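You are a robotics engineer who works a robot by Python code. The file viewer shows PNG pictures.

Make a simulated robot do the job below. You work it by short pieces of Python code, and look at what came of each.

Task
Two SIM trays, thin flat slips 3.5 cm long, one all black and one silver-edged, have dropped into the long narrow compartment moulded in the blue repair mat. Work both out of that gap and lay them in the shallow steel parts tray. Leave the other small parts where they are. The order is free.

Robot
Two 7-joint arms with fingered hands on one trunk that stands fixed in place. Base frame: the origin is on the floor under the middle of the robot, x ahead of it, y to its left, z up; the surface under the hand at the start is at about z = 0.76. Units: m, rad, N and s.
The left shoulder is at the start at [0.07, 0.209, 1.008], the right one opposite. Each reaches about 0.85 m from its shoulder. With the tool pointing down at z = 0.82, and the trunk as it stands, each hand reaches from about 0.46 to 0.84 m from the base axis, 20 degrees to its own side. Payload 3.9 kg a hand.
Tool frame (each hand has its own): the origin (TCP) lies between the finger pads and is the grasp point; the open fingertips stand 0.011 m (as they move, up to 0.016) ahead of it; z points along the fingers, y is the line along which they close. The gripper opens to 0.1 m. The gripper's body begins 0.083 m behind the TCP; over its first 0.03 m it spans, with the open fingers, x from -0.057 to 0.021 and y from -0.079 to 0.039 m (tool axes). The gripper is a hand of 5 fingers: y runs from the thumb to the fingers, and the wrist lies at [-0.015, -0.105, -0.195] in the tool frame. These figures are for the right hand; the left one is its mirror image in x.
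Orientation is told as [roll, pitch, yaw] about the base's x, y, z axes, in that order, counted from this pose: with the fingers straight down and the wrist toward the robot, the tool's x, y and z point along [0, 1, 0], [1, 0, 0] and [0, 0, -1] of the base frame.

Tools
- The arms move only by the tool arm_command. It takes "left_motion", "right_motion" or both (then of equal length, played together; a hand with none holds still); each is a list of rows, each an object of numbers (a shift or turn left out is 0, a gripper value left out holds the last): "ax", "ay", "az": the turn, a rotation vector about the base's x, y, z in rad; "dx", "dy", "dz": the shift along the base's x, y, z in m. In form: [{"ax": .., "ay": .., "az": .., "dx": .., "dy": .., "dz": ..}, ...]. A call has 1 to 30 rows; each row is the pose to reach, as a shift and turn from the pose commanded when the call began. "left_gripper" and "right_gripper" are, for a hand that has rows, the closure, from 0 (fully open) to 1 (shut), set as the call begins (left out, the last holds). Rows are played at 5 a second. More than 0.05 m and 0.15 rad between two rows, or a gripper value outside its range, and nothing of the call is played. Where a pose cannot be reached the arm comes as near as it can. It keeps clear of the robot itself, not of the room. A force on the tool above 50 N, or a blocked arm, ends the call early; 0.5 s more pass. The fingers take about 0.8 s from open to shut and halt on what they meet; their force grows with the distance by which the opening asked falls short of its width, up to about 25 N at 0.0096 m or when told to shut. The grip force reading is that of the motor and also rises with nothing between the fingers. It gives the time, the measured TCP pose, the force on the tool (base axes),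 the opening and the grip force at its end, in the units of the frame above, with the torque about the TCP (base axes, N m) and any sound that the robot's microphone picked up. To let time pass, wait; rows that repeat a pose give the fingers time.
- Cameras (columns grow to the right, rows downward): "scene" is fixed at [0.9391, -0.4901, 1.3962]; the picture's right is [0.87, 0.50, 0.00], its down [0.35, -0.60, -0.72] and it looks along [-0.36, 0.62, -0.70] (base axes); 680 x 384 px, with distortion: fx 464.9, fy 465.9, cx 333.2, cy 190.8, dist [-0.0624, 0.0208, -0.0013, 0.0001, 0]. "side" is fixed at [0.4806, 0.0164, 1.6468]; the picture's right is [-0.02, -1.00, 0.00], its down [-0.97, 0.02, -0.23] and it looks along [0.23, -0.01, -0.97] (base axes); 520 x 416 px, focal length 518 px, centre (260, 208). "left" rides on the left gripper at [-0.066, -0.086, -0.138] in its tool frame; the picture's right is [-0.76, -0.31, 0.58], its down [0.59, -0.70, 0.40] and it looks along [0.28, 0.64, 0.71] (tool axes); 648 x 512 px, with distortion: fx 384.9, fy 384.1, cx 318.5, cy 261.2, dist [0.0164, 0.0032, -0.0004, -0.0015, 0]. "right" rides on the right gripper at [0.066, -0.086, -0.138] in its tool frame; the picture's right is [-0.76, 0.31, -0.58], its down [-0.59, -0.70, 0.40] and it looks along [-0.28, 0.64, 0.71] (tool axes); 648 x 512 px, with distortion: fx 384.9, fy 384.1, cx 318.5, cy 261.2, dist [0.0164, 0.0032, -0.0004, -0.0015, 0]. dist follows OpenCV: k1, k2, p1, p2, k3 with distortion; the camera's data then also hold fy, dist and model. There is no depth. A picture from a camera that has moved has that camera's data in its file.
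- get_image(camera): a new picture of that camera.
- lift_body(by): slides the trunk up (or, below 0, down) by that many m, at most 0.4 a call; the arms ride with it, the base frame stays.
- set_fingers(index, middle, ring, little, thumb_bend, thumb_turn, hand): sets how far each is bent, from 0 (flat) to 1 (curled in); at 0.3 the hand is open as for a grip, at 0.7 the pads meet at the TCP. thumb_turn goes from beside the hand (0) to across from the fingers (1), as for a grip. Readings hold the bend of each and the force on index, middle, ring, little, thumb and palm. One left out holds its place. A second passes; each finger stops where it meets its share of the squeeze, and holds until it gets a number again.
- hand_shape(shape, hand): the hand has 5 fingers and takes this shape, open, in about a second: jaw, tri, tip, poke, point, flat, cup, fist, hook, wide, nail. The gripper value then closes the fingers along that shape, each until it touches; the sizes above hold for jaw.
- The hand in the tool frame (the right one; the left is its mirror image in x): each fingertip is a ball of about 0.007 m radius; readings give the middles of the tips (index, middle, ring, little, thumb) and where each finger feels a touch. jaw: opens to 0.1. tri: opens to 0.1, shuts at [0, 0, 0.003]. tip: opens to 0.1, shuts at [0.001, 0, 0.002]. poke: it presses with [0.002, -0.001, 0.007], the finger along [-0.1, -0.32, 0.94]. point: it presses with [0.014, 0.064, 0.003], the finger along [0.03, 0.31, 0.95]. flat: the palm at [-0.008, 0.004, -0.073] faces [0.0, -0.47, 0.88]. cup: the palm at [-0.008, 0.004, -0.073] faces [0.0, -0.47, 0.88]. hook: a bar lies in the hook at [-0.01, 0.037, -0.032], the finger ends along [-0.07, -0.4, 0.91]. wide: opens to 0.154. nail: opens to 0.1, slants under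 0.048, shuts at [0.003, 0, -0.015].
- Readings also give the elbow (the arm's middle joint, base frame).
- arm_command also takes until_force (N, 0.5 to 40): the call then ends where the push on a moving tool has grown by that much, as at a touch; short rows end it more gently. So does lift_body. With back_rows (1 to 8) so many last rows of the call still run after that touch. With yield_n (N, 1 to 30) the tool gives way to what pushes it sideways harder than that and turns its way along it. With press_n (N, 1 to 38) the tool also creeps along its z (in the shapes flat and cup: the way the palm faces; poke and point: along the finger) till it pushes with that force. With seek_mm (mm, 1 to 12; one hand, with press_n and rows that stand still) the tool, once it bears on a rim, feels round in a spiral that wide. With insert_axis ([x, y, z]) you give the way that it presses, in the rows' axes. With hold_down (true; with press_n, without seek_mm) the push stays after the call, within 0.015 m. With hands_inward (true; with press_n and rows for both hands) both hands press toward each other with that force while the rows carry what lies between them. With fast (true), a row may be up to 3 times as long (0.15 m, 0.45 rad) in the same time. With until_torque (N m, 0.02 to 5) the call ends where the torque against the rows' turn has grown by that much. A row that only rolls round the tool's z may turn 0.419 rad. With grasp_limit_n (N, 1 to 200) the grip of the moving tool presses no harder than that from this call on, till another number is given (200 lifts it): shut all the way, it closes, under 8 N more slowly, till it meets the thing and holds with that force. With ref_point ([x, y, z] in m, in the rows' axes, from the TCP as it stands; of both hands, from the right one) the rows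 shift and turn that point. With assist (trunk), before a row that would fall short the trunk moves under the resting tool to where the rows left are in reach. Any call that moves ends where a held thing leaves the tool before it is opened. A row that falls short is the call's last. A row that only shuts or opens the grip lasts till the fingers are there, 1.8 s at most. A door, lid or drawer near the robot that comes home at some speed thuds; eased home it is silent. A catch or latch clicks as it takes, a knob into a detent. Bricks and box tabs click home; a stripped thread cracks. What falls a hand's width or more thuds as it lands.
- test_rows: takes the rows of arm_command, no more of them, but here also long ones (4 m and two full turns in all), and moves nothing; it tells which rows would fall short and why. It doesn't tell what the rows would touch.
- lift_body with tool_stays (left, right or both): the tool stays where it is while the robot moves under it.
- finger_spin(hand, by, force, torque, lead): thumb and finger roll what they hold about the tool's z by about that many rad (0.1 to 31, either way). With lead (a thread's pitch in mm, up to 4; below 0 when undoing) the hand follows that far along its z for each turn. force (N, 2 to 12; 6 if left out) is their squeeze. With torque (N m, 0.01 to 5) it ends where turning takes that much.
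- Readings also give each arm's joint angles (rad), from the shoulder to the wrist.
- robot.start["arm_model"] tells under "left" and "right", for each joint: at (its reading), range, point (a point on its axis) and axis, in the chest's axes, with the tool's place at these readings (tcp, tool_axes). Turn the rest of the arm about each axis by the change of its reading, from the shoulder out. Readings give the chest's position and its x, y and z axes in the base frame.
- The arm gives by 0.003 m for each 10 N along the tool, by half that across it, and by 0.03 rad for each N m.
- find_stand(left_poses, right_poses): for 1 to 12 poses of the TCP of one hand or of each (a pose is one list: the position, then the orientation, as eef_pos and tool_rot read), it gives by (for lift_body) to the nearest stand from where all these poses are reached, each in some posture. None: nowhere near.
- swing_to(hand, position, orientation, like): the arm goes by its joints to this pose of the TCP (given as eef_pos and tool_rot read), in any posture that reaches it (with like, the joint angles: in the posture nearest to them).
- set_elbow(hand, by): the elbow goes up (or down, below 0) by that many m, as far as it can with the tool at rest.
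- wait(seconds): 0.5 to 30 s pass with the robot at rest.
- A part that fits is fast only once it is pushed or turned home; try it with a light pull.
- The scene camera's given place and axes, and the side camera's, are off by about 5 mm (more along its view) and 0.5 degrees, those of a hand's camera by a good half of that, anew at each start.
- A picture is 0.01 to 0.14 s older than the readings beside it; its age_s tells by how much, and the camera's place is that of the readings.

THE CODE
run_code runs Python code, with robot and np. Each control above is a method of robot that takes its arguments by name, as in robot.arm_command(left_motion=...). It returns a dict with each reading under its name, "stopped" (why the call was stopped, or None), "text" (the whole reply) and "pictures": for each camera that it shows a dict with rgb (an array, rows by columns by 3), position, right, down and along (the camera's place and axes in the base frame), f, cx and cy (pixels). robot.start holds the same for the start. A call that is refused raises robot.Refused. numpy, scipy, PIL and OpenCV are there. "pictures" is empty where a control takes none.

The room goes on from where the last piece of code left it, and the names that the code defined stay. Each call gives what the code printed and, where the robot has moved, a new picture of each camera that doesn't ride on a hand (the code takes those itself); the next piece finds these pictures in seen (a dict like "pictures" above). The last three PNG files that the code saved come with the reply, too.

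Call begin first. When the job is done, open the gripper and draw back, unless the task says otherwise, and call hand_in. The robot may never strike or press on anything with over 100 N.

Request:
begin()

```text
The code runs in /workdir/runs/start0.
time: 0.0
left_eef_pos: [0.5661, 0.1956, 0.9817]
left_tool_rot: [-0.001, 0.002, 0.029]
left_contact_force: [0.6, -1.1, -1.0]
left_moment: [0.01, 0.0, 0.03]
left_finger_gap: 0.0996
left_grip_force: 0.1
left_shape: jaw
left_bend: [0.3, 0.3, 0.3, 0.3, 0.3, 0.98]
left_finger forces: [0.0, 0.0, 0.0, 0.1, 0.0, 0.0]
left_fingertips: [[-0.0059, 0.0545, 0.0006], [0.0102, 0.0574, 0.0042], [0.0289, 0.0582, 0.0], [0.0425, 0.0536, -0.0205], [-0.0002, -0.0582, 0.0031]]
left_joint angles: [2.768, 0.721, 0.583, 1.848, 1.564, 1.086, -2.587]
left_elbow: [0.1768, 0.3881, 1.2094]
right_eef_pos: [0.5747, -0.1656, 0.9904]
right_tool_rot: [-0.002, -0.001, 0.029]
right_contact_force: [-0.5, 0.4, 0.4]
right_moment: [0.0, 0.0, -0.05]
right_finger_gap: 0.0999
right_grip_force: 0.0
right_shape: jaw
right_bend: [0.3, 0.3, 0.3, 0.3, 0.3, 0.98]
right_finger forces: [0.0, 0.0, 0.0, 0.1, 0.0, 0.0]
right_fingertips: [[0.0053, 0.0553, 0.0001], [-0.0117, 0.0575, 0.0037], [-0.0287, 0.0568, 0.0], [-0.0423, 0.0524, -0.0211], [-0.0004, -0.0581, 0.0036]]
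right_joint angles: [2.957, 0.101, 0.138, 1.792, -0.138, -0.635, 0.419]
right_elbow: [0.1532, -0.2341, 1.2847]
trunk travel left (down, up): [-0.65, 0.19]
chest position: [0.0006, -0.0003, 1.0084]
chest axes: [[1.0, 0.0, 0.0], [0.0, 1.0, 0.0], [0.0, 0.0, 1.0]]
at 0 s; pictures: scene, side
```

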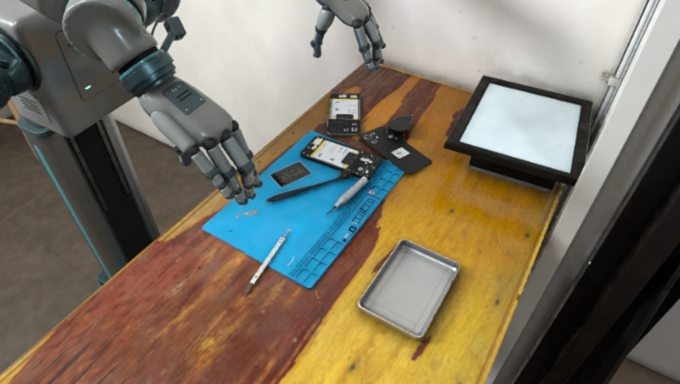

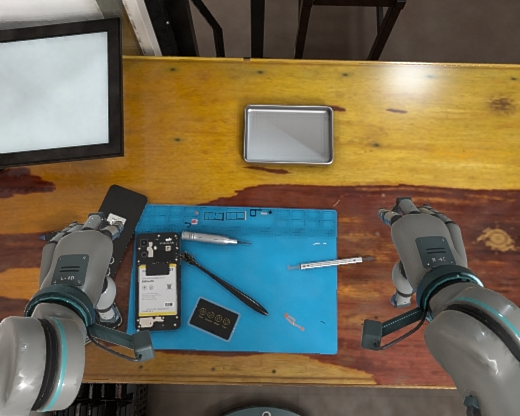

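```python
from PIL import Image
import cv2
print(robot.start.keys())
print(robot.start['arm_model'])
def save(img,name,box=None,s=1):
    im=Image.fromarray(img)
    if box: im=im.crop(box)
    if s!=1: im=im.resize((int(im.width*s),int(im.height*s)),Image.BICUBIC)
    im.save(name)
P=robot.start['pictures']
for k in P: print(k,{a:b for a,b in P[k].items() if a!='rgb'})
save(P['side']['rgb'],'a.png',(120,180,380,370),5)
save(P['scene']['rgb'],'b.png',(190,110,450,310),5)
r=robot.get_image(camera='right'); print(r['text'], r.keys())
save(r['pictures']['right']['rgb'],'c.png',None,1.5)
```

```text
dict_keys(['stopped', 'text', 'time', 'left_eef_pos', 'left_tool_rot', 'left_contact_force', 'left_moment', 'left_finger_gap', 'left_grip_force', 'left_shape', 'left_bend', 'left_finger forces', 'left_fingertips', 'left_joint angles', 'left_elbow', 'right_eef_pos', 'right_tool_rot', 'right_contact_force', 'right_moment', 'right_finger_gap', 'right_grip_force', 'right_shape', 'right_bend', 'right_finger forces', 'right_fingertips', 'right_joint angles', 'right_elbow', 'trunk travel left (down, up)', 'chest position', 'chest axes', 'pictures', 'arm_model'])
{'left': {'at': [2.76739, 0.72117, 0.58277, 1.84865, 1.56416, 1.08647, -2.58658], 'range': [[-1.15192, 2.96706], [-0.40143, 2.56563], [-2.56563, 2.56563], [0.03491, 2.51327], [-2.86234, 2.86234], [-2.86234, 2.86234], [-3.00197, 3.00197]], 'point': [[0.07, 0.1395, 0.0], [0.07, 0.2087, 0.0], [0.0937, 0.2658, 0.0604], [0.1761, 0.3867, 0.2024], [0.2776, 0.3398, 0.2053], [0.4608, 0.2073, 0.1687], [0.4939, 0.2082, 0.1247]], 'axis': [[0.0, -1.0, 0.0], [-0.9308, 0.0, 0.3656], [-0.2746, -0.6603, -0.699], [0.3106, 0.6271, -0.7143], [-0.7998, 0.5786, 0.1601], [0.043, 0.7375, 0.674], [-0.6015, -0.0166, 0.7987]], 'slides': [False, False, False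, False, False, False, False], 'tcp': [0.5663, 0.1952, -0.0263], 'tool_axes': [[-0.0277, 0.9996, 0.0], [0.9996, 0.0277, -0.0001], [-0.0001, 0.0, -1.0]]}, 'right': {'at': [2.95694, 0.10193, 0.13858, 1.79158, -0.13858, -0.6346, 0.4187], 'range': [[-1.15192, 2.96706], [-0.40143, 2.56563], [-2.56563, 2.56563], [0.03491, 2.51327], [-2.86234, 2.86234], [-2.86234, 2.86234], [-3.00197, 3.00197]], 'point': [[0.07, -0.1395, 0.0], [0.07, -0.2087, 0.0], [0.0858, -0.2175, 0.0845], [0.1516, -0.234, 0.2768], [0.2616, -0.2192, 0.2632], [0.4706, -0.1834, 0.1766], [0.5037, -0.1825, 0.1327]], 'axis': [[0.0, -1.0, 0.0], [0.983, 0.0, -0.1836], [0.1827, -0.1018, 0.9779], [-0.1173, 0.9853, 0.1244], [0.9124, 0.1564, -0.3782], [0.6038, -0.7751, -0.1861], [0.6025, 0.0157, -0.798]], 'slides': [False, False, False, False, False, False, False], 'tcp': [0.5756, -0.1657, -0.0183], 'tool_axes': [[-0.0274, 0.9996, -0.001], [0.9996, 0.0274, 0.0011], [0.0012, -0.0009, -1.0]]}}
scene {'position': array([ 0.9391, -0.4901,  1.3962]), 'right': array([0.8653, 0.5013, 0.    ]), 'down': array([ 0.3491, -0.6026, -0.7176]), 'along': array([-0.3597,  0.6209, -0.6965]), 'f': 464.9, 'cx': 333.2, 'cy': 190.8, 'fy': 465.9, 'dist': array([-0.0624,  0.0208, -0.0013,  0.0001,  0.    ]), 'model': 'radial', 'age_s': 0.05}
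right {'position': array([ 0.4894, -0.1038,  1.1281]), 'right': array([ 0.3269, -0.748 ,  0.5775]), 'down': array([-0.6865, -0.608 , -0.3989]), 'along': array([ 0.6494, -0.2661, -0.7124]), 'f': 384.9, 'cx': 318.5, 'cy': 261.2, 'fy': 384.1, 'dist': array([ 0.0164,  0.0032, -0.0004, -0.0015,  0.    ]), 'model': 'radial', 'age_s': 0.049}
left {'position': array([0.4805, 0.1264, 1.1199]), 'right': array([-0.2852, -0.766 , -0.5761]), 'down': array([-0.7196,  0.5682, -0.3992]), 'along': array([ 0.6332,  0.3006, -0.7133]), 'f': 384.9, 'cx': 318.5, 'cy': 261.2, 'fy': 384.1, 'dist': array([ 0.0164,  0.0032, -0.0004, -0.0015,  0.    ]), 'model': 'radial', 'age_s': 0.035}
side {'position': array([0.4806, 0.0164, 1.6468]), 'right': array([-0.0239, -0.9997,  0.    ]), 'down': array([-0.9722,  0.0232, -0.2329]), 'along': array([ 0.2329, -0.0056, -0.9725]), 'f': 517.6, 'cx': 260.0, 'cy': 208.0, 'age_s': 0.036}
taken dict_keys(['stopped', 'text', 'taken', 'pictures'])
at 0 s; pictures: a.png, b.png, c.png
```

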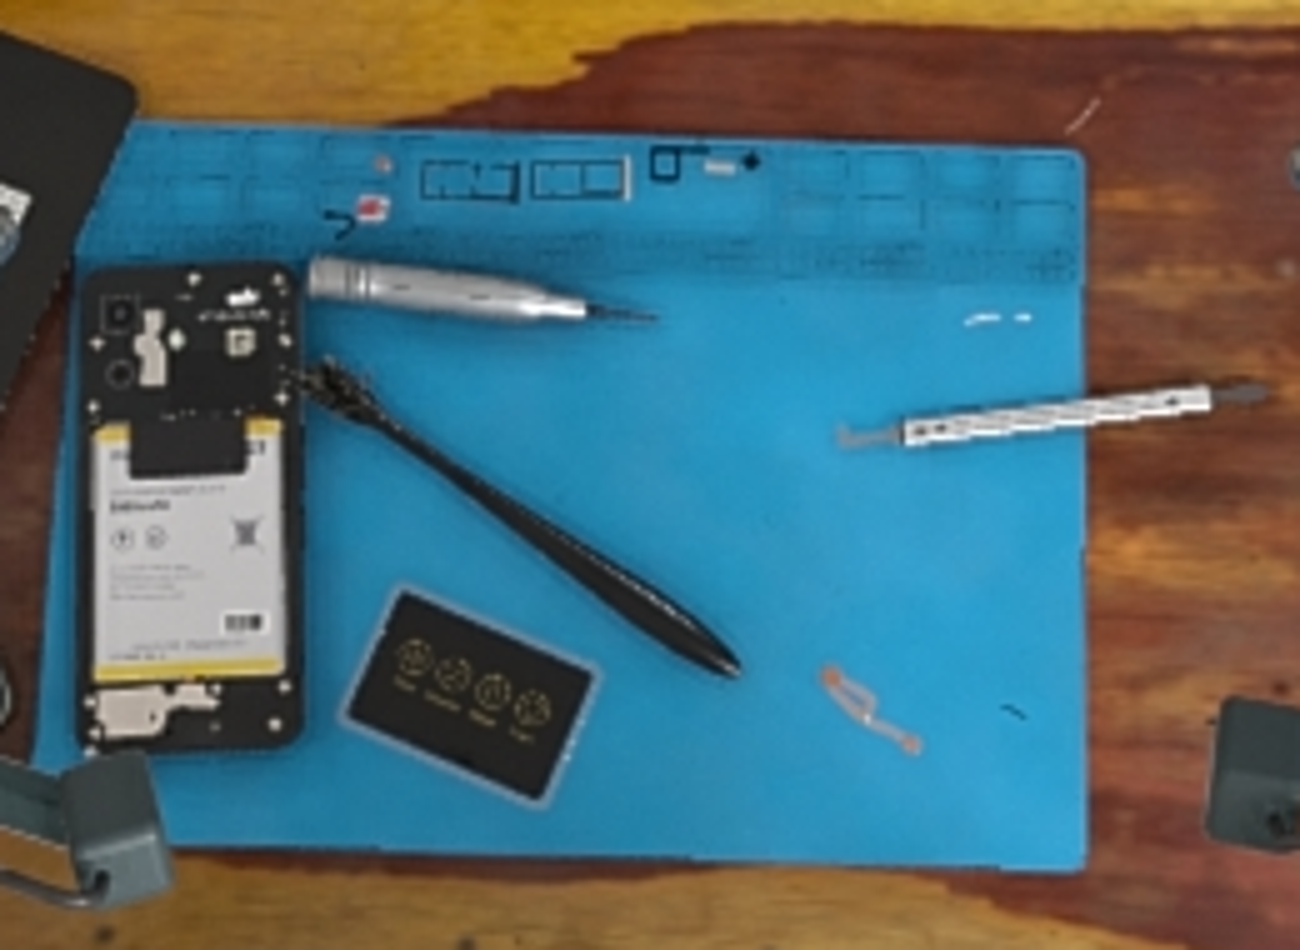

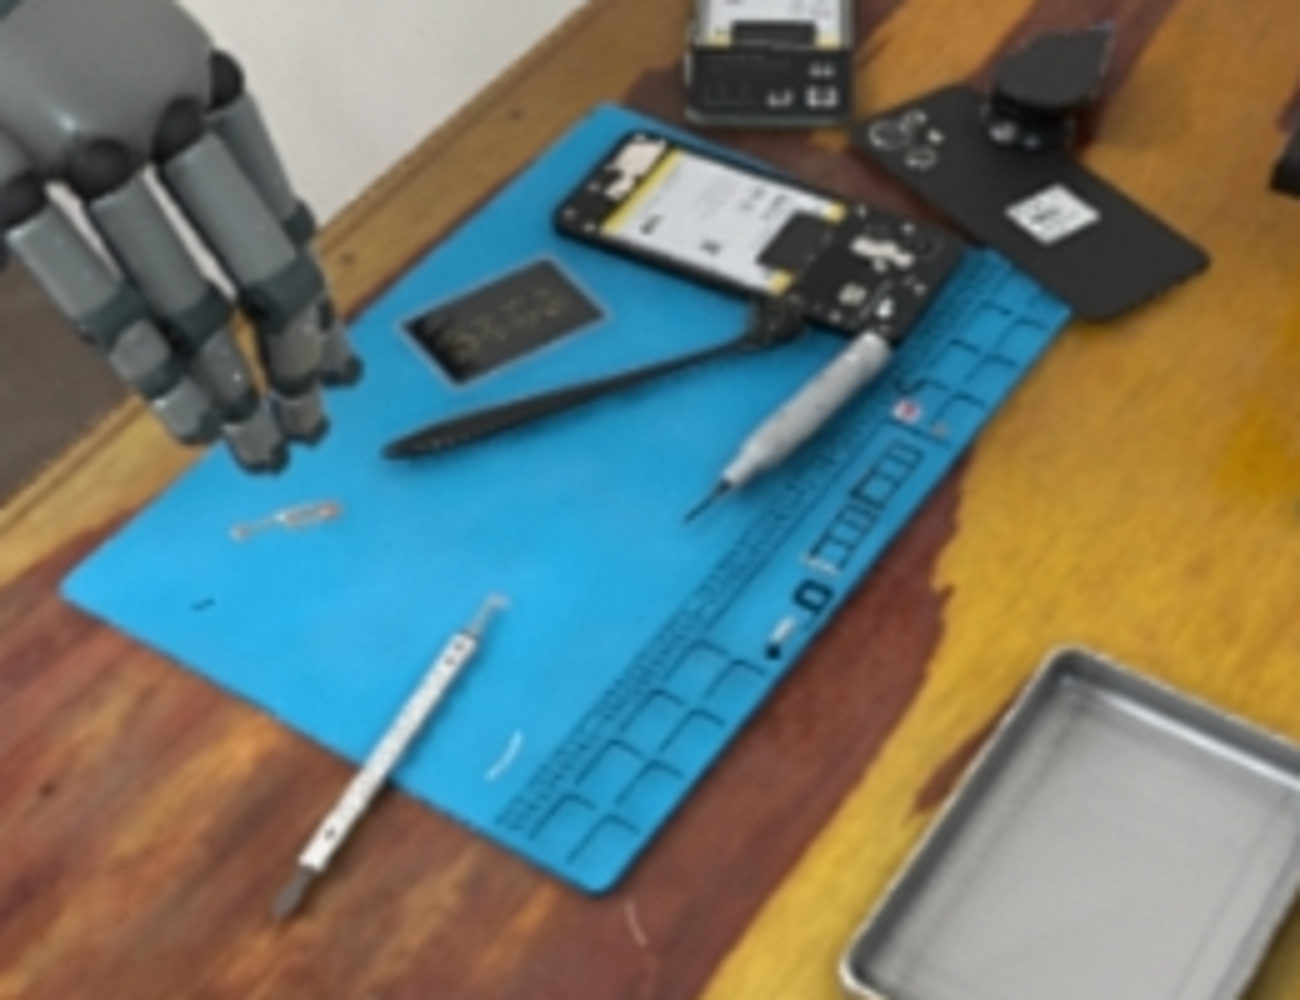

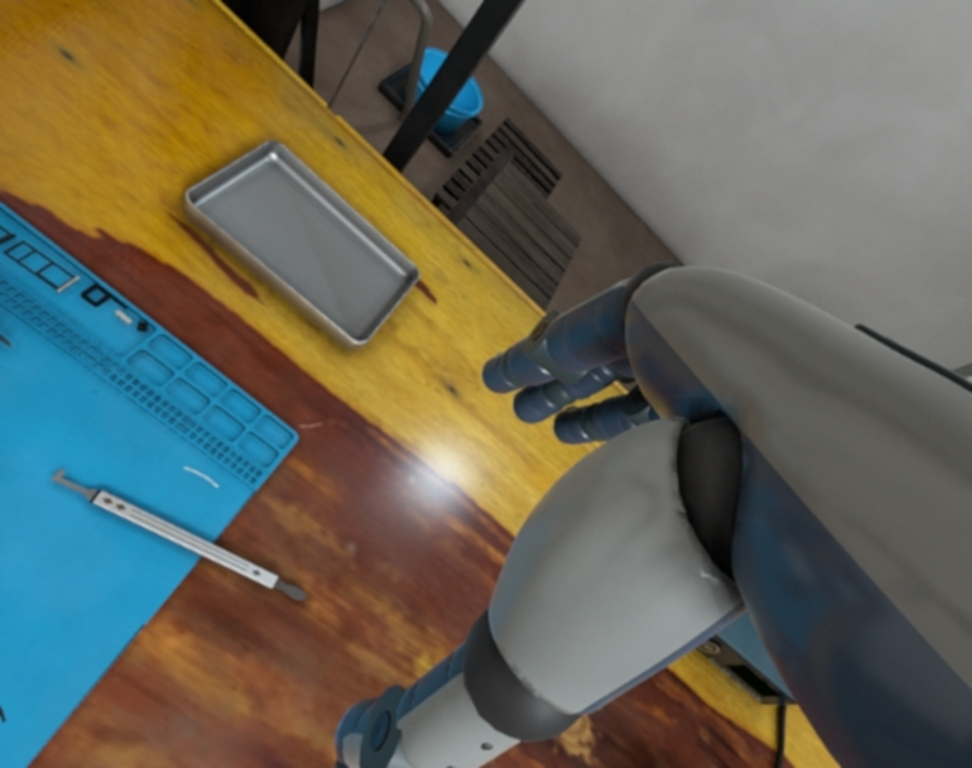

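```python
from scipy.spatial.transform import Rotation as Rot
def ray(p,u,v):
    K=np.array([[p['f'],0,p['cx']],[0,p.get('fy',p['f']),p['cy']],[0,0,1.]])
    d=np.array(p.get('dist',np.zeros(5)),float)
    n=cv2.undistortPoints(np.array([[[u,v]]],float),K,d)[0,0]
    w=n[0]*np.array(p['right'])+n[1]*np.array(p['down'])+np.array(p['along'])
    return np.array(p['position']),w/np.linalg.norm(w)
def onz(p,u,v,z=0.76):
    o,w=ray(p,u,v); return o+w*(z-o[2])/w[2]
def proj(p,X):
    X=np.atleast_2d(np.array(X,float))-np.array(p['position'])
    c=np.stack([X@np.array(p['right']),X@np.array(p['down']),X@np.array(p['along'])],1)
    K=np.array([[p['f'],0,p['cx']],[0,p.get('fy',p['f']),p['cy']],[0,0,1.]])
    d=np.array(p.get('dist',np.zeros(5)),float)
    return cv2.projectPoints(c,np.zeros(3),np.zeros(3),K,d)[0][:,0]
def tri(obs):
    A=np.zeros((3,3));b=np.zeros(3)
    for p,u,v in obs:
        o,w=ray(p,u,v);M=np.eye(3)-np.outer(w,w);A+=M;b+=M@o
    X=np.linalg.solve(A,b)
    return X,[np.round(proj(p,X)[0]-[u,v],1) for p,u,v in obs]
np.set_printoptions(precision=4,suppress=True,linewidth=150)
S=P['side'];C=P['scene']
for n,(u,v) in dict(black=(214,216),silver=(236.3,215.5),tray=(288,134),matc=(337,209)).items(): print(n,onz(S,u,v))
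print(tri([(S,336.5,209.5),(C,190+598/5,110+893/5),(P['right'],299/1.5,437/1.5)]))
print(tri([(S,120+750/5,180+161/5),(C,190+773/5,110+651/5),(P['right'],143/1.5,325/1.5)]))
r=robot.get_image(camera='left')
save(r['pictures']['left']['rgb'],'c.png',None,1.5)
```

```text
black [0.6805 0.0924 0.76  ]
silver [0.6804 0.0532 0.76  ]
tray [ 0.8305 -0.0431  0.76  ]
matc [ 0.6879 -0.1242  0.76  ]
(array([ 0.6893, -0.132 ,  0.7512]), [array([ 4.1, -0.3]), array([ 1.3, -0.3]), array([-5.7, -1.5])])
(array([ 0.6891, -0.0121,  0.7507]), [array([ 3.2, -1.2]), array([ 1.5, -0.5]), array([-6.6,  0.7])])
at 0 s; pictures: c.png
```

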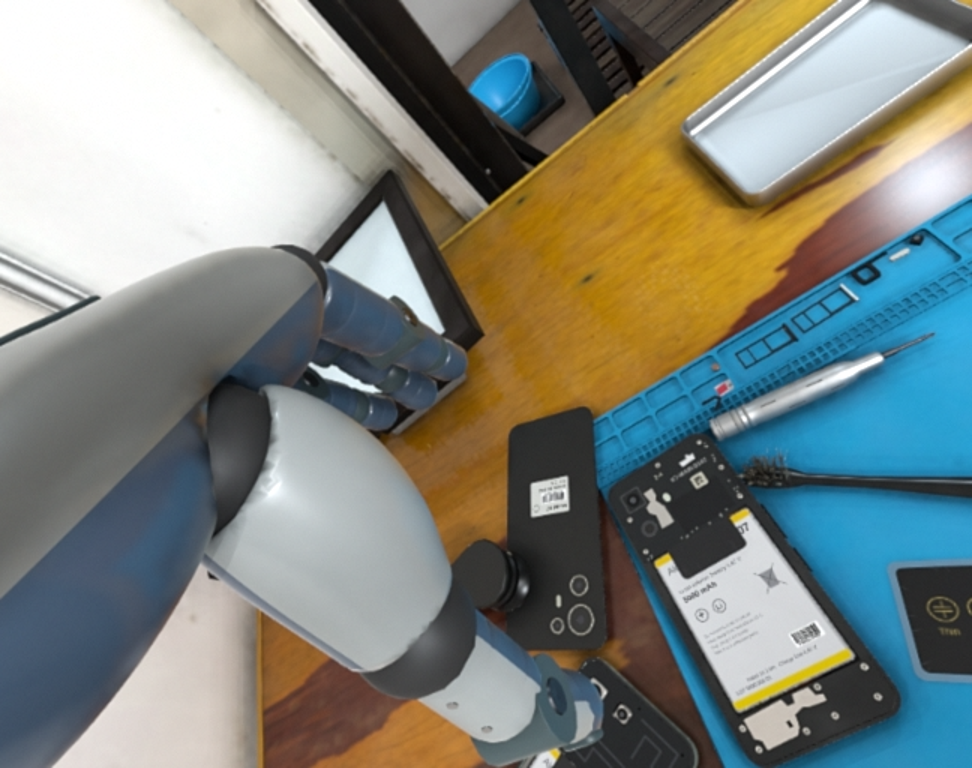

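```python
R0=np.array([[0,1,0],[1,0,0],[0,0,-1.]]).T
def Rm(rpy): return Rot.from_euler('xyz',rpy).as_matrix()@R0
last=dict(robot.start)
def upd(r):
    global last
    for k,v in r.items():
        if k not in('pictures',): last[k]=v
    return r
def pose(h): return np.array(last[h+'_eef_pos']),np.array(last[h+'_tool_rot'])
def mkrows(h,pos,rpy=None,step=0.03,astep=0.1,n=None):
    p0,r0=pose(h)
    d=np.array(pos,float)-p0
    rv=np.zeros(3) if rpy is None else (Rot.from_euler('xyz',rpy)*Rot.from_euler('xyz',r0).inv()).as_rotvec()
    if n is None: n=int(max(1,np.ceil(np.linalg.norm(d)/step),np.ceil(np.linalg.norm(rv)/astep)))
    return [dict(dx=d[0]*k/n,dy=d[1]*k/n,dz=d[2]*k/n,ax=rv[0]*k/n,ay=rv[1]*k/n,az=rv[2]*k/n) for k in range(1,n+1)]
def show(h,r=None):
    r=r or last
    print(h,'t',r.get('time'),'pos',r[h+'_eef_pos'],'rot',r[h+'_tool_rot'],'F',r[h+'_contact_force'],'gap',r[h+'_finger_gap'],'gf',r[h+'_grip_force'],'ff',r[h+'_finger forces'],'stop',r.get('stopped'))
def goto(h,pos,rpy=None,step=0.03,astep=0.1,n=None,quiet=False,**kw):
    rows=mkrows(h,pos,rpy,step,astep,n)
    r=upd(robot.arm_command(**{h+'_motion':rows},**kw))
    if not quiet: show(h,r)
    return r
def rel(h,d,n=1,hold=0,quiet=False,rv=(0,0,0),**kw):
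    rows=[dict(dx=d[0]*k/n,dy=d[1]*k/n,dz=d[2]*k/n,ax=rv[0]*k/n,ay=rv[1]*k/n,az=rv[2]*k/n) for k in range(1,n+1)]
    rows+= [rows[-1]]*hold
    r=upd(robot.arm_command(**{h+'_motion':rows},**kw))
    if not quiet: show(h,r)
    return r
def pic(c): return robot.get_image(camera=c)['pictures'][c]
goto('left',[0.52,0.33,1.0])
print(robot.test_rows(right_motion=mkrows('right',[0.67,0.04,0.84],[0,0,0]))['text'])
print(robot.find_stand(right_poses=[[0.68,0.09,0.76,0,0,0],[0.68,0.05,0.76,0,0,0],[0.82,-0.04,0.77,0,0,0]])['text'])
print(robot.find_stand(left_poses=[[0.68,0.09,0.76,0,0,0],[0.68,0.05,0.76,0,0,0],[0.82,-0.02,0.77,0,0,0]])['text'])
```

```text
left t 1.5 pos [0.5211, 0.3293, 0.9998] rot [0.0, -0.001, 0.027] F [0.0, 0.0, -0.7] gap 0.0996 gf 0.0 ff [0.0, 0.0, 0.1, 0.0, 0.1, 0.1] stop None
every row is in reach
right fingertips at the last pose, as now bent (base frame): [[0.726, 0.046, 0.84], [0.728, 0.029, 0.836], [0.728, 0.012, 0.84], [0.724, -0.003, 0.861], [0.613, 0.04, 0.837]]
by: None
by: None
at 2 s; pictures: scene, side
```

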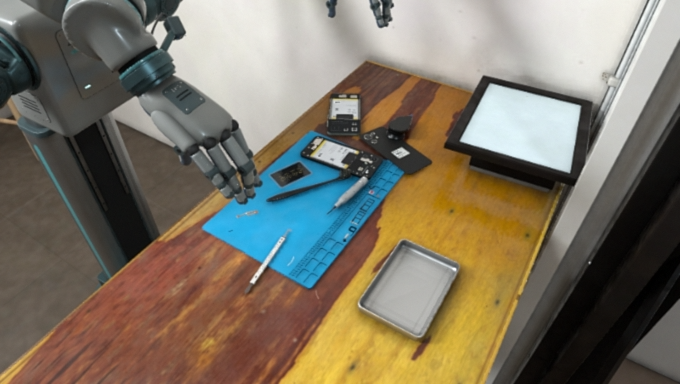

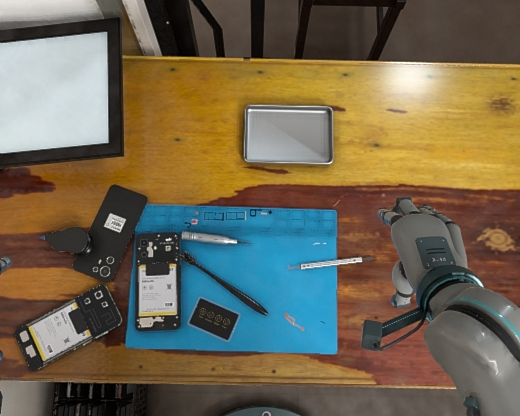

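```python
for ps in ([0.68,0.09,0.76,0,0,0],[0.68,0.05,0.76,0,0,0],[0.82,-0.04,0.77,0,0,0],[0.81,-0.06,0.77,0,0,0],[0.81,-0.06,0.77,0,-0.2,0],[0.82,-0.04,0.77,0,-0.3,0]):
    print(ps,robot.find_stand(right_poses=[ps])['text'])
    print('   ',robot.test_rows(right_motion=mkrows('right',ps[:3],ps[3:]))['text'])
goto('right',[0.66,0.03,0.84],[0,0,0])
p=pic('right');V=[p]
save(p['rgb'],'c.png',None,2)
```

```text
[0.68, 0.09, 0.76, 0, 0, 0] by: 0.0
    every row is in reach
right fingertips at the last pose, as now bent (base frame): [[0.736, 0.096, 0.76], [0.738, 0.079, 0.756], [0.738, 0.062, 0.76], [0.734, 0.047, 0.781], [0.623, 0.09, 0.757]]
[0.68, 0.05, 0.76, 0, 0, 0] by: 0.0
    every row is in reach
right fingertips at the last pose, as now bent (base frame): [[0.736, 0.056, 0.76], [0.738, 0.039, 0.756], [0.738, 0.022, 0.76], [0.734, 0.007, 0.781], [0.623, 0.05, 0.757]]
[0.82, -0.04, 0.77, 0, 0, 0] by: None
    right hand would fall short: row 11, 12 (row 11: the arm is stretched; short by 0.018 m and 0.0 rad; no clear posture reaches the last pose from here; with assist the robot looks for a place from which the rows are in reach)
right fingertips at the last pose, as now bent (base frame): [[0.876, -0.034, 0.77], [0.878, -0.051, 0.766], [0.878, -0.068, 0.77], [0.874, -0.083, 0.791], [0.763, -0.04, 0.767]]
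[0.81, -0.06, 0.77, 0, 0, 0] by: None
    right hand would fall short: row 12 (row 12: the arm is stretched; short by 0.029 m and 0.0 rad; no clear posture reaches the last pose from here; it does with the tool turned by [0.0, -0.524, 0.0] rad about the base axes; with assist the robot looks for a place from which the rows are in reach)
right fingertips at the last pose, as now bent (base frame): [[0.866, -0.054, 0.77], [0.868, -0.071, 0.766], [0.868, -0.088, 0.77], [0.864, -0.103, 0.791], [0.753, -0.06, 0.767]]
[0.81, -0.06, 0.77, 0, -0.2, 0] by: None
    every row is in reach
right fingertips at the last pose, as now bent (base frame): [[0.865, -0.054, 0.78], [0.868, -0.071, 0.777], [0.867, -0.088, 0.781], [0.859, -0.103, 0.801], [0.755, -0.06, 0.755]]
[0.82, -0.04, 0.77, 0, -0.3, 0] by: None
    every row is in reach
right fingertips at the last pose, as now bent (base frame): [[0.874, -0.034, 0.786], [0.877, -0.051, 0.783], [0.875, -0.068, 0.786], [0.865, -0.083, 0.805], [0.767, -0.04, 0.749]]
right t 4.6 pos [0.6608, 0.0302, 0.839] rot [-0.002, 0.004, 0.0] F [-0.6, 0.3, -0.4] gap 0.0999 gf 0.2 ff [0.1, 0.1, 0.0, 0.0, 0.0, 0.0] stop None
at 5 s; pictures: scene, side, c.png
```

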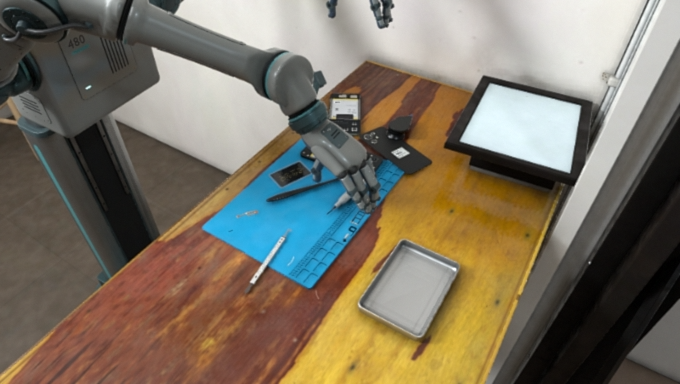

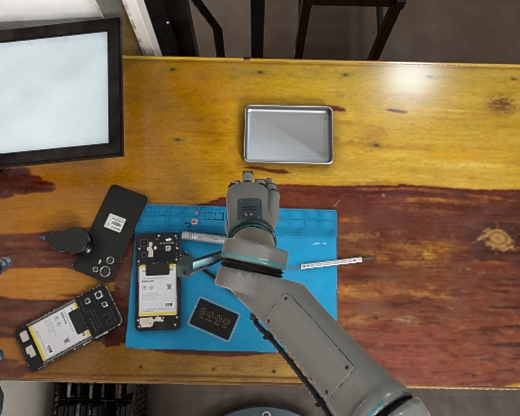

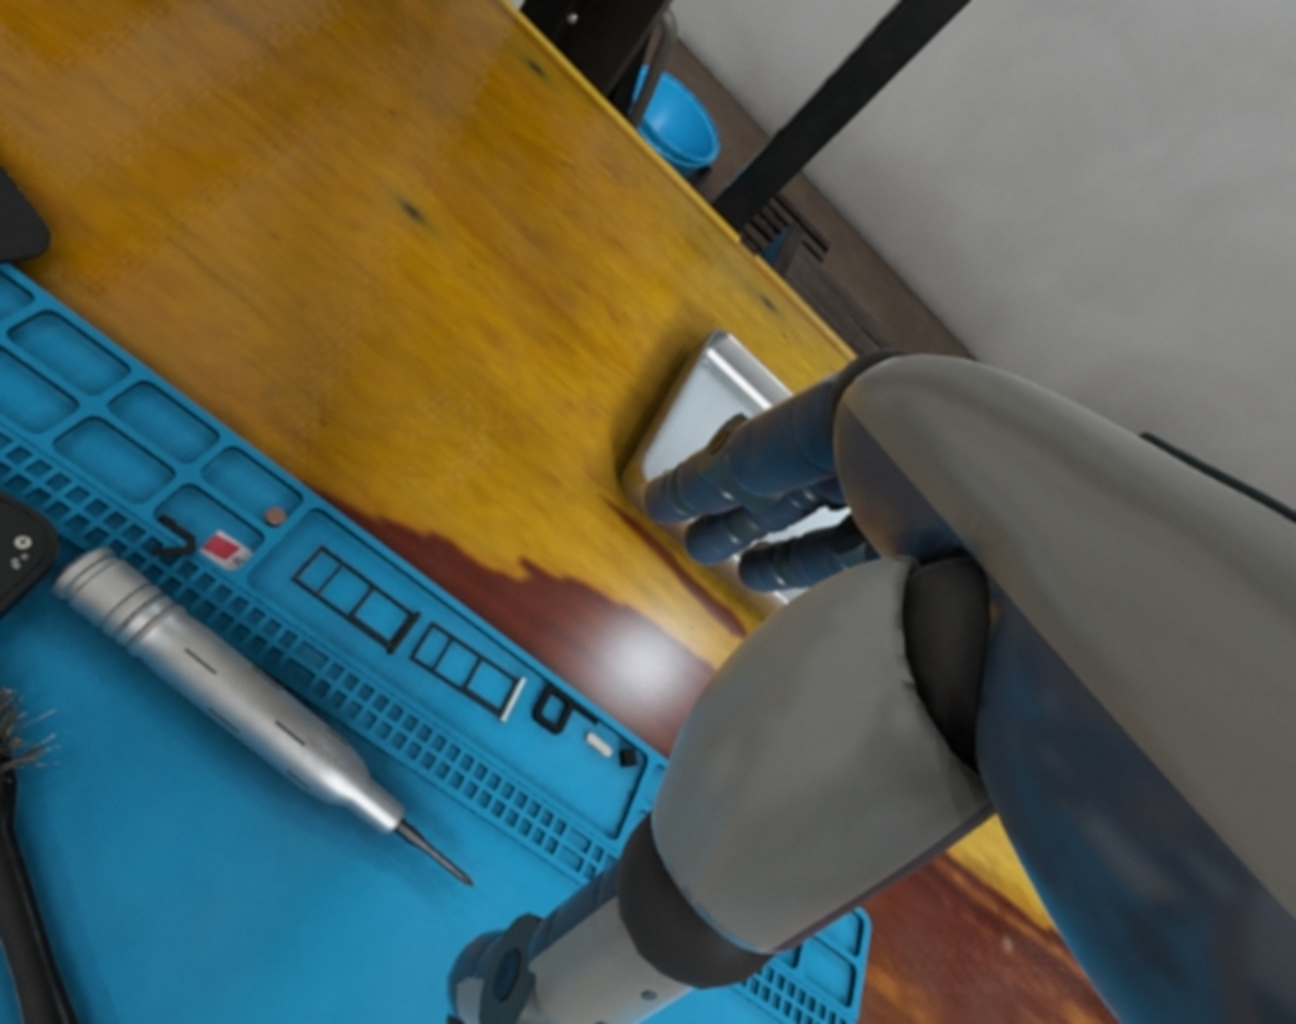

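```python
r=upd(robot.hand_shape(shape='nail',hand='right'));print(r['text'])
for g in (0.5,0.7,0.75,0.8,0.85,0.9,1.0,0.72):
    r=rel('right',[0,0,0],hold=2,quiet=True,right_gripper=g)
    print(g,r['right_finger_gap'],r['right_grip_force'],r['right_bend'],r['right_fingertips'])
goto('right',[0.68,0.06,0.80],[0,0,0])
p=pic('right');V.append(p)
save(p['rgb'],'c.png',None,2)
```

```text
time: 5.5
left_eef_pos: [0.5215, 0.3289, 0.9995]
left_tool_rot: [0.0, 0.0, 0.029]
left_contact_force: [-0.8, 0.1, -0.2]
left_moment: [-0.01, 0.01, 0.0]
left_finger_gap: 0.0996
left_grip_force: 0.1
left_shape: jaw
left_bend: [0.3, 0.3, 0.3, 0.3, 0.3, 0.98]
left_finger forces: [0.0, 0.0, 0.0, 0.0, 0.1, 0.0]
left_fingertips: [[-0.0059, 0.0545, 0.0006], [0.0102, 0.0574, 0.0042], [0.0289, 0.0582, 0.0], [0.0425, 0.0536, -0.0205], [-0.0002, -0.0582, 0.0031]]
left_joint angles: [2.897, 1.257, 0.627, 1.899, 1.227, 1.48, -3.012]
left_elbow: [0.1182, 0.4764, 1.1038]
right_eef_pos: [0.6615, 0.0298, 0.8384]
right_tool_rot: [0.0, 0.002, 0.0]
right_contact_force: [-0.1, 0.7, 0.0]
right_moment: [0.03, 0.0, 0.0]
right_finger_gap: 0.0998
right_grip_force: 0.0
right_shape: nail
right_bend: [0.3, 0.87, 0.91, 0.9, 0.29, 0.98]
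right_finger forces: [0.1, 0.1, 0.0, 0.0, 0.0, 0.1]
right_fingertips: [[0.0011, 0.0547, 0.0002], [-0.0099, -0.009, -0.0261], [-0.0236, -0.0159, -0.0359], [-0.0345, -0.0141, -0.0402], [-0.0004, -0.0581, 0.0036]]
right_joint angles: [2.269, -0.103, 0.557, 1.29, -0.878, -0.744, 1.3]
right_elbow: [0.3029, -0.1645, 1.1709]
trunk travel left (down, up): [-0.65, 0.19]
chest position: [-0.0003, 0.0005, 1.0088]
chest axes: [[1.0, 0.0, 0.0], [0.0, 1.0, 0.0], [0.0, 0.0, 1.0]]
0.5 0.0495 0.2 [0.57, 0.91, 0.94, 0.96, 0.4, 1.0] [[0.0011, 0.0321, -0.0123], [-0.0086, -0.0119, -0.0329], [-0.0245, -0.0166, -0.0412], [-0.0339, -0.0158, -0.0487], [0.0014, -0.032, -0.0122]]
0.7 0.03 0.0 [0.7, 0.91, 0.93, 0.96, 0.48, 1.0] [[0.0024, 0.0222, -0.0145], [-0.0071, -0.0121, -0.0327], [-0.0233, -0.0171, -0.0405], [-0.0331, -0.016, -0.0485], [0.0013, -0.0228, -0.0145]]
0.75 0.0249 0.1 [0.71, 0.91, 0.94, 0.96, 0.48, 1.0] [[0.0036, 0.0202, -0.0138], [-0.009, -0.0111, -0.0334], [-0.0237, -0.0169, -0.0415], [-0.0331, -0.016, -0.0485], [0.0019, -0.0196, -0.0152]]
0.8 0.0195 0.0 [0.73, 0.92, 0.94, 0.96, 0.48, 1.0] [[0.003, 0.0171, -0.0153], [-0.0077, -0.0117, -0.0331], [-0.0237, -0.0169, -0.0415], [-0.0331, -0.016, -0.0485], [0.0025, -0.0174, -0.015]]
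0.85 0.0148 0.0 [0.74, 0.91, 0.94, 0.96, 0.48, 1.0] [[0.0042, 0.0138, -0.0145], [-0.0077, -0.0117, -0.0331], [-0.0237, -0.0169, -0.0415], [-0.0332, -0.0149, -0.049], [0.0023, -0.0145, -0.0165]]
0.9 0.0095 0.0 [0.75, 0.91, 0.94, 0.96, 0.48, 1.0] [[0.0035, 0.0118, -0.0155], [-0.0091, -0.0122, -0.0319], [-0.0237, -0.0169, -0.0415], [-0.0332, -0.0149, -0.049], [0.0031, -0.0127, -0.0154]]
1.0 0.0 24.9 [0.8, 0.96, 0.98, 1.0, 0.98, 1.0] [[0.0046, 0.003, -0.0179], [-0.0078, -0.0145, -0.0397], [-0.0231, -0.0185, -0.0476], [-0.0312, -0.0168, -0.057], [0.0012, -0.0045, -0.0169]]
0.72 0.027 0.0 [0.71, 0.91, 0.94, 0.96, 0.48, 1.0] [[0.0018, 0.0207, -0.0139], [-0.0096, -0.0127, -0.0324], [-0.0229, -0.0174, -0.0409], [-0.0329, -0.0161, -0.0485], [0.0015, -0.0215, -0.016]]
right t 16.9 pos [0.6792, 0.0578, 0.8005] rot [-0.002, 0.004, 0.0] F [0.1, 0.2, -0.2] gap 0.027 gf 0.1 ff [0.1, 0.0, 0.0, 0.0, 0.0, 0.1] stop None
at 17 s; pictures: scene, side, c.png
```

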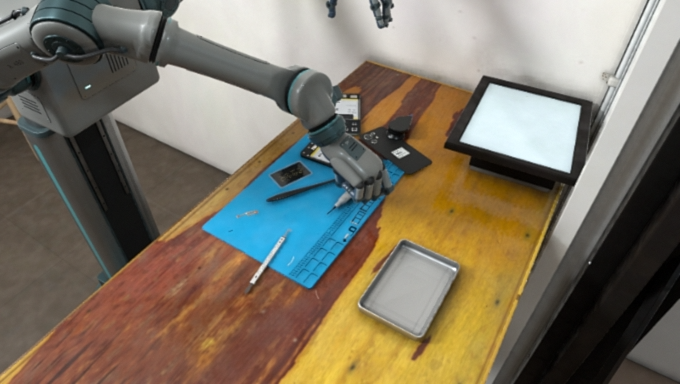

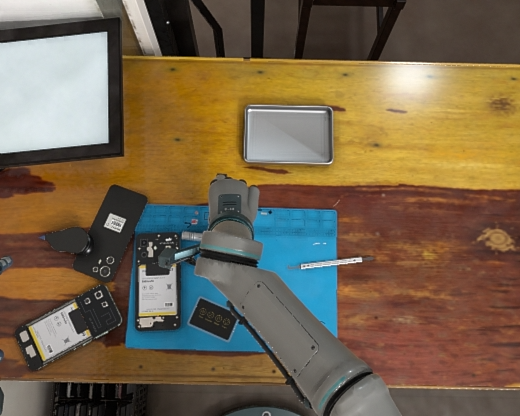

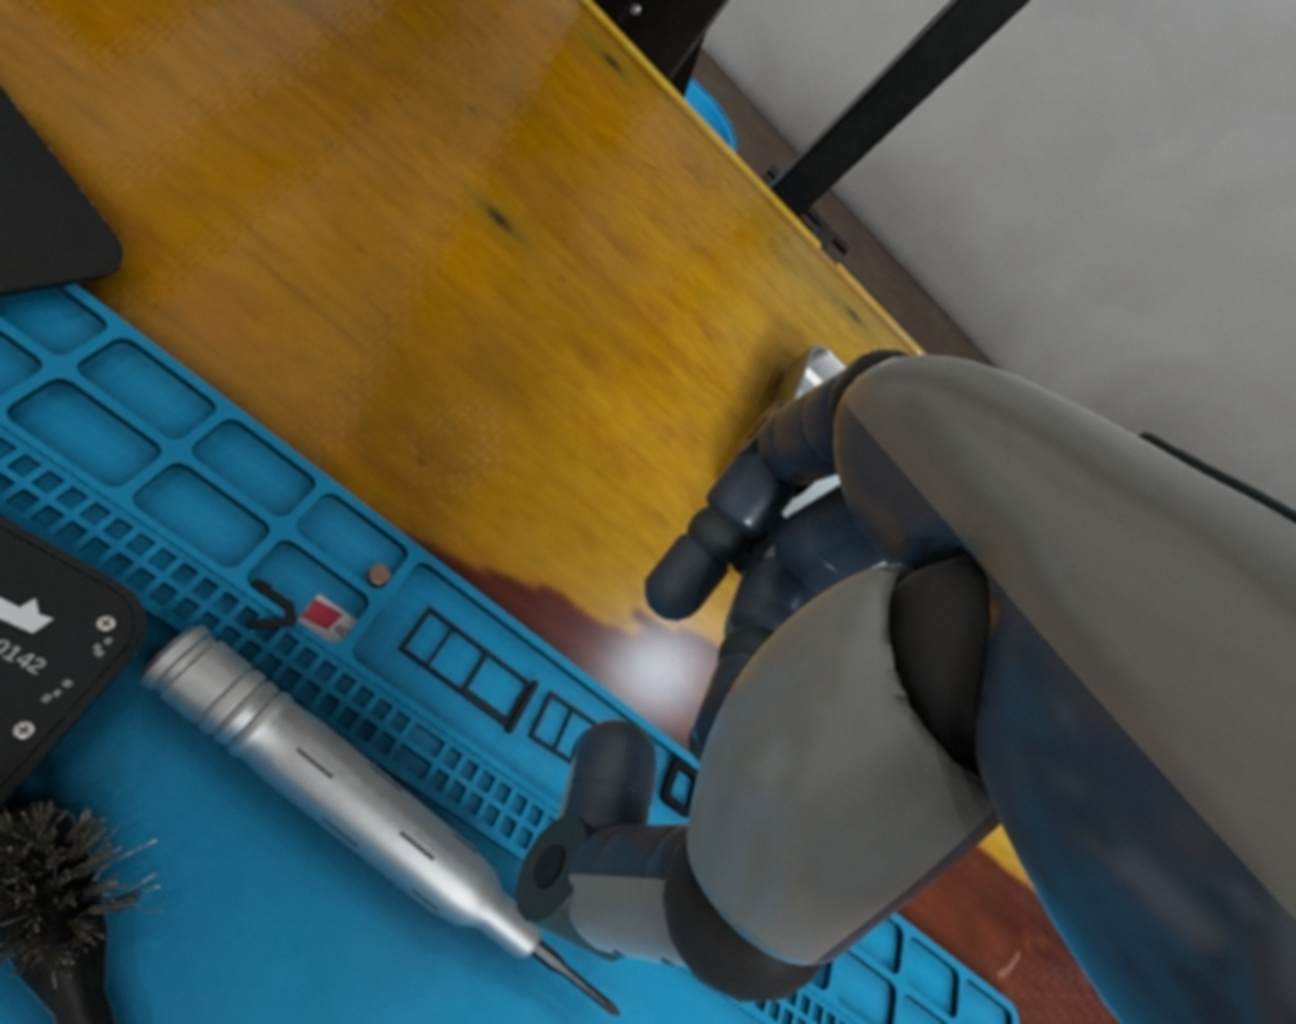

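```python
def picavg(c,n=3):
    ps=[pic(c) for _ in range(n)]
    p=dict(ps[-1]); p['rgb']=np.mean([q['rgb'].astype(float) for q in ps],0).round().astype(np.uint8)
    return p
def ortho(p,z,x0=0.65,x1=0.72,y0=-0.03,y1=0.14,s=8000,grid=True):
    xs=np.arange(x1,x0,-1/s);ys=np.arange(y1,y0,-1/s)
    X,Y=np.meshgrid(xs,ys,indexing='ij')
    uv=proj(p,np.stack([X.ravel(),Y.ravel(),np.full(X.size,z)],1)).reshape(*X.shape,2).astype(np.float32)
    im=cv2.remap(p['rgb'],uv[...,0],uv[...,1],cv2.INTER_CUBIC)
    if grid:
        for x in np.arange(np.ceil(x0*100)/100,x1,0.01):
            j=int(round((x1-x)*s));cv2.line(im,(0,j),(12,j),(255,255,0),1);cv2.putText(im,'%.2f'%x,(14,j+4),0,0.4,(255,255,0),1)
        for y in np.arange(np.ceil(y0*100)/100,y1,0.01):
            j=int(round((y1-y)*s));cv2.line(im,(j,0),(j,12),(255,255,0),1);cv2.putText(im,'%.2f'%y,(j-14,24),0,0.4,(255,255,0),1)
    return im
TP=[None,None]
def rec():
    upd(robot.wait(seconds=0.5))
    p=picavg('right',2);p['tcp']=pose('right');V.append(p);return p
V=[]
rec()
for ps,rp in (([0.70,0.0,0.80],[0,0,0]),([0.74,0.02,0.80],[0,0,0]),([0.72,0.0,0.81],[0,0,0.6]),([0.66,0.0,0.80],[0,0.0,0.6]),([0.68,0.02,0.80],[0,0.3,0.2])):
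    goto('right',ps,rp);rec()
ims=[ortho(p,0.755,s=5000) for p in V]
Image.fromarray(np.vstack([np.hstack(ims[0:2]),np.hstack(ims[2:4]),np.hstack(ims[4:6])])).save('a.png')
save(V[2]['rgb'],'b.png',None,2)
save(V[3]['rgb'],'c.png',None,2)
```

```text
right t 18.4 pos [0.7011, 0.0001, 0.7993] rot [0.0, 0.002, 0.0] F [-0.1, -0.5, -0.1] gap 0.027 gf 0.1 ff [0.0, 0.0, 0.0, 0.0, 0.0, 0.1] stop None
right t 19.7 pos [0.7394, 0.0207, 0.7988] rot [0.004, -0.004, 0.0] F [0.0, -0.8, -0.1] gap 0.027 gf 0.1 ff [0.1, 0.0, 0.1, 0.0, 0.0, 0.0] stop None
right t 22.0 pos [0.72, 0.0007, 0.8121] rot [0.001, 0.0, 0.601] F [0.3, -0.1, -0.4] gap 0.027 gf 0.1 ff [0.0, 0.1, 0.0, 0.1, 0.0, 0.0] stop None
right t 23.5 pos [0.6597, 0.0014, 0.7992] rot [-0.003, -0.002, 0.598] F [0.8, 0.8, -0.2] gap 0.027 gf 0.1 ff [0.1, 0.0, 0.0, 0.0, 0.1, 0.0] stop None
right t 25.4 pos [0.6806, 0.0188, 0.8006] rot [0.002, 0.301, 0.199] F [-0.2, 0.2, -0.1] gap 0.027 gf 0.1 ff [0.1, 0.0, 0.0, 0.0, 0.0, 0.0] stop None
at 26 s; pictures: scene, side, a.png, b.png, c.png
```

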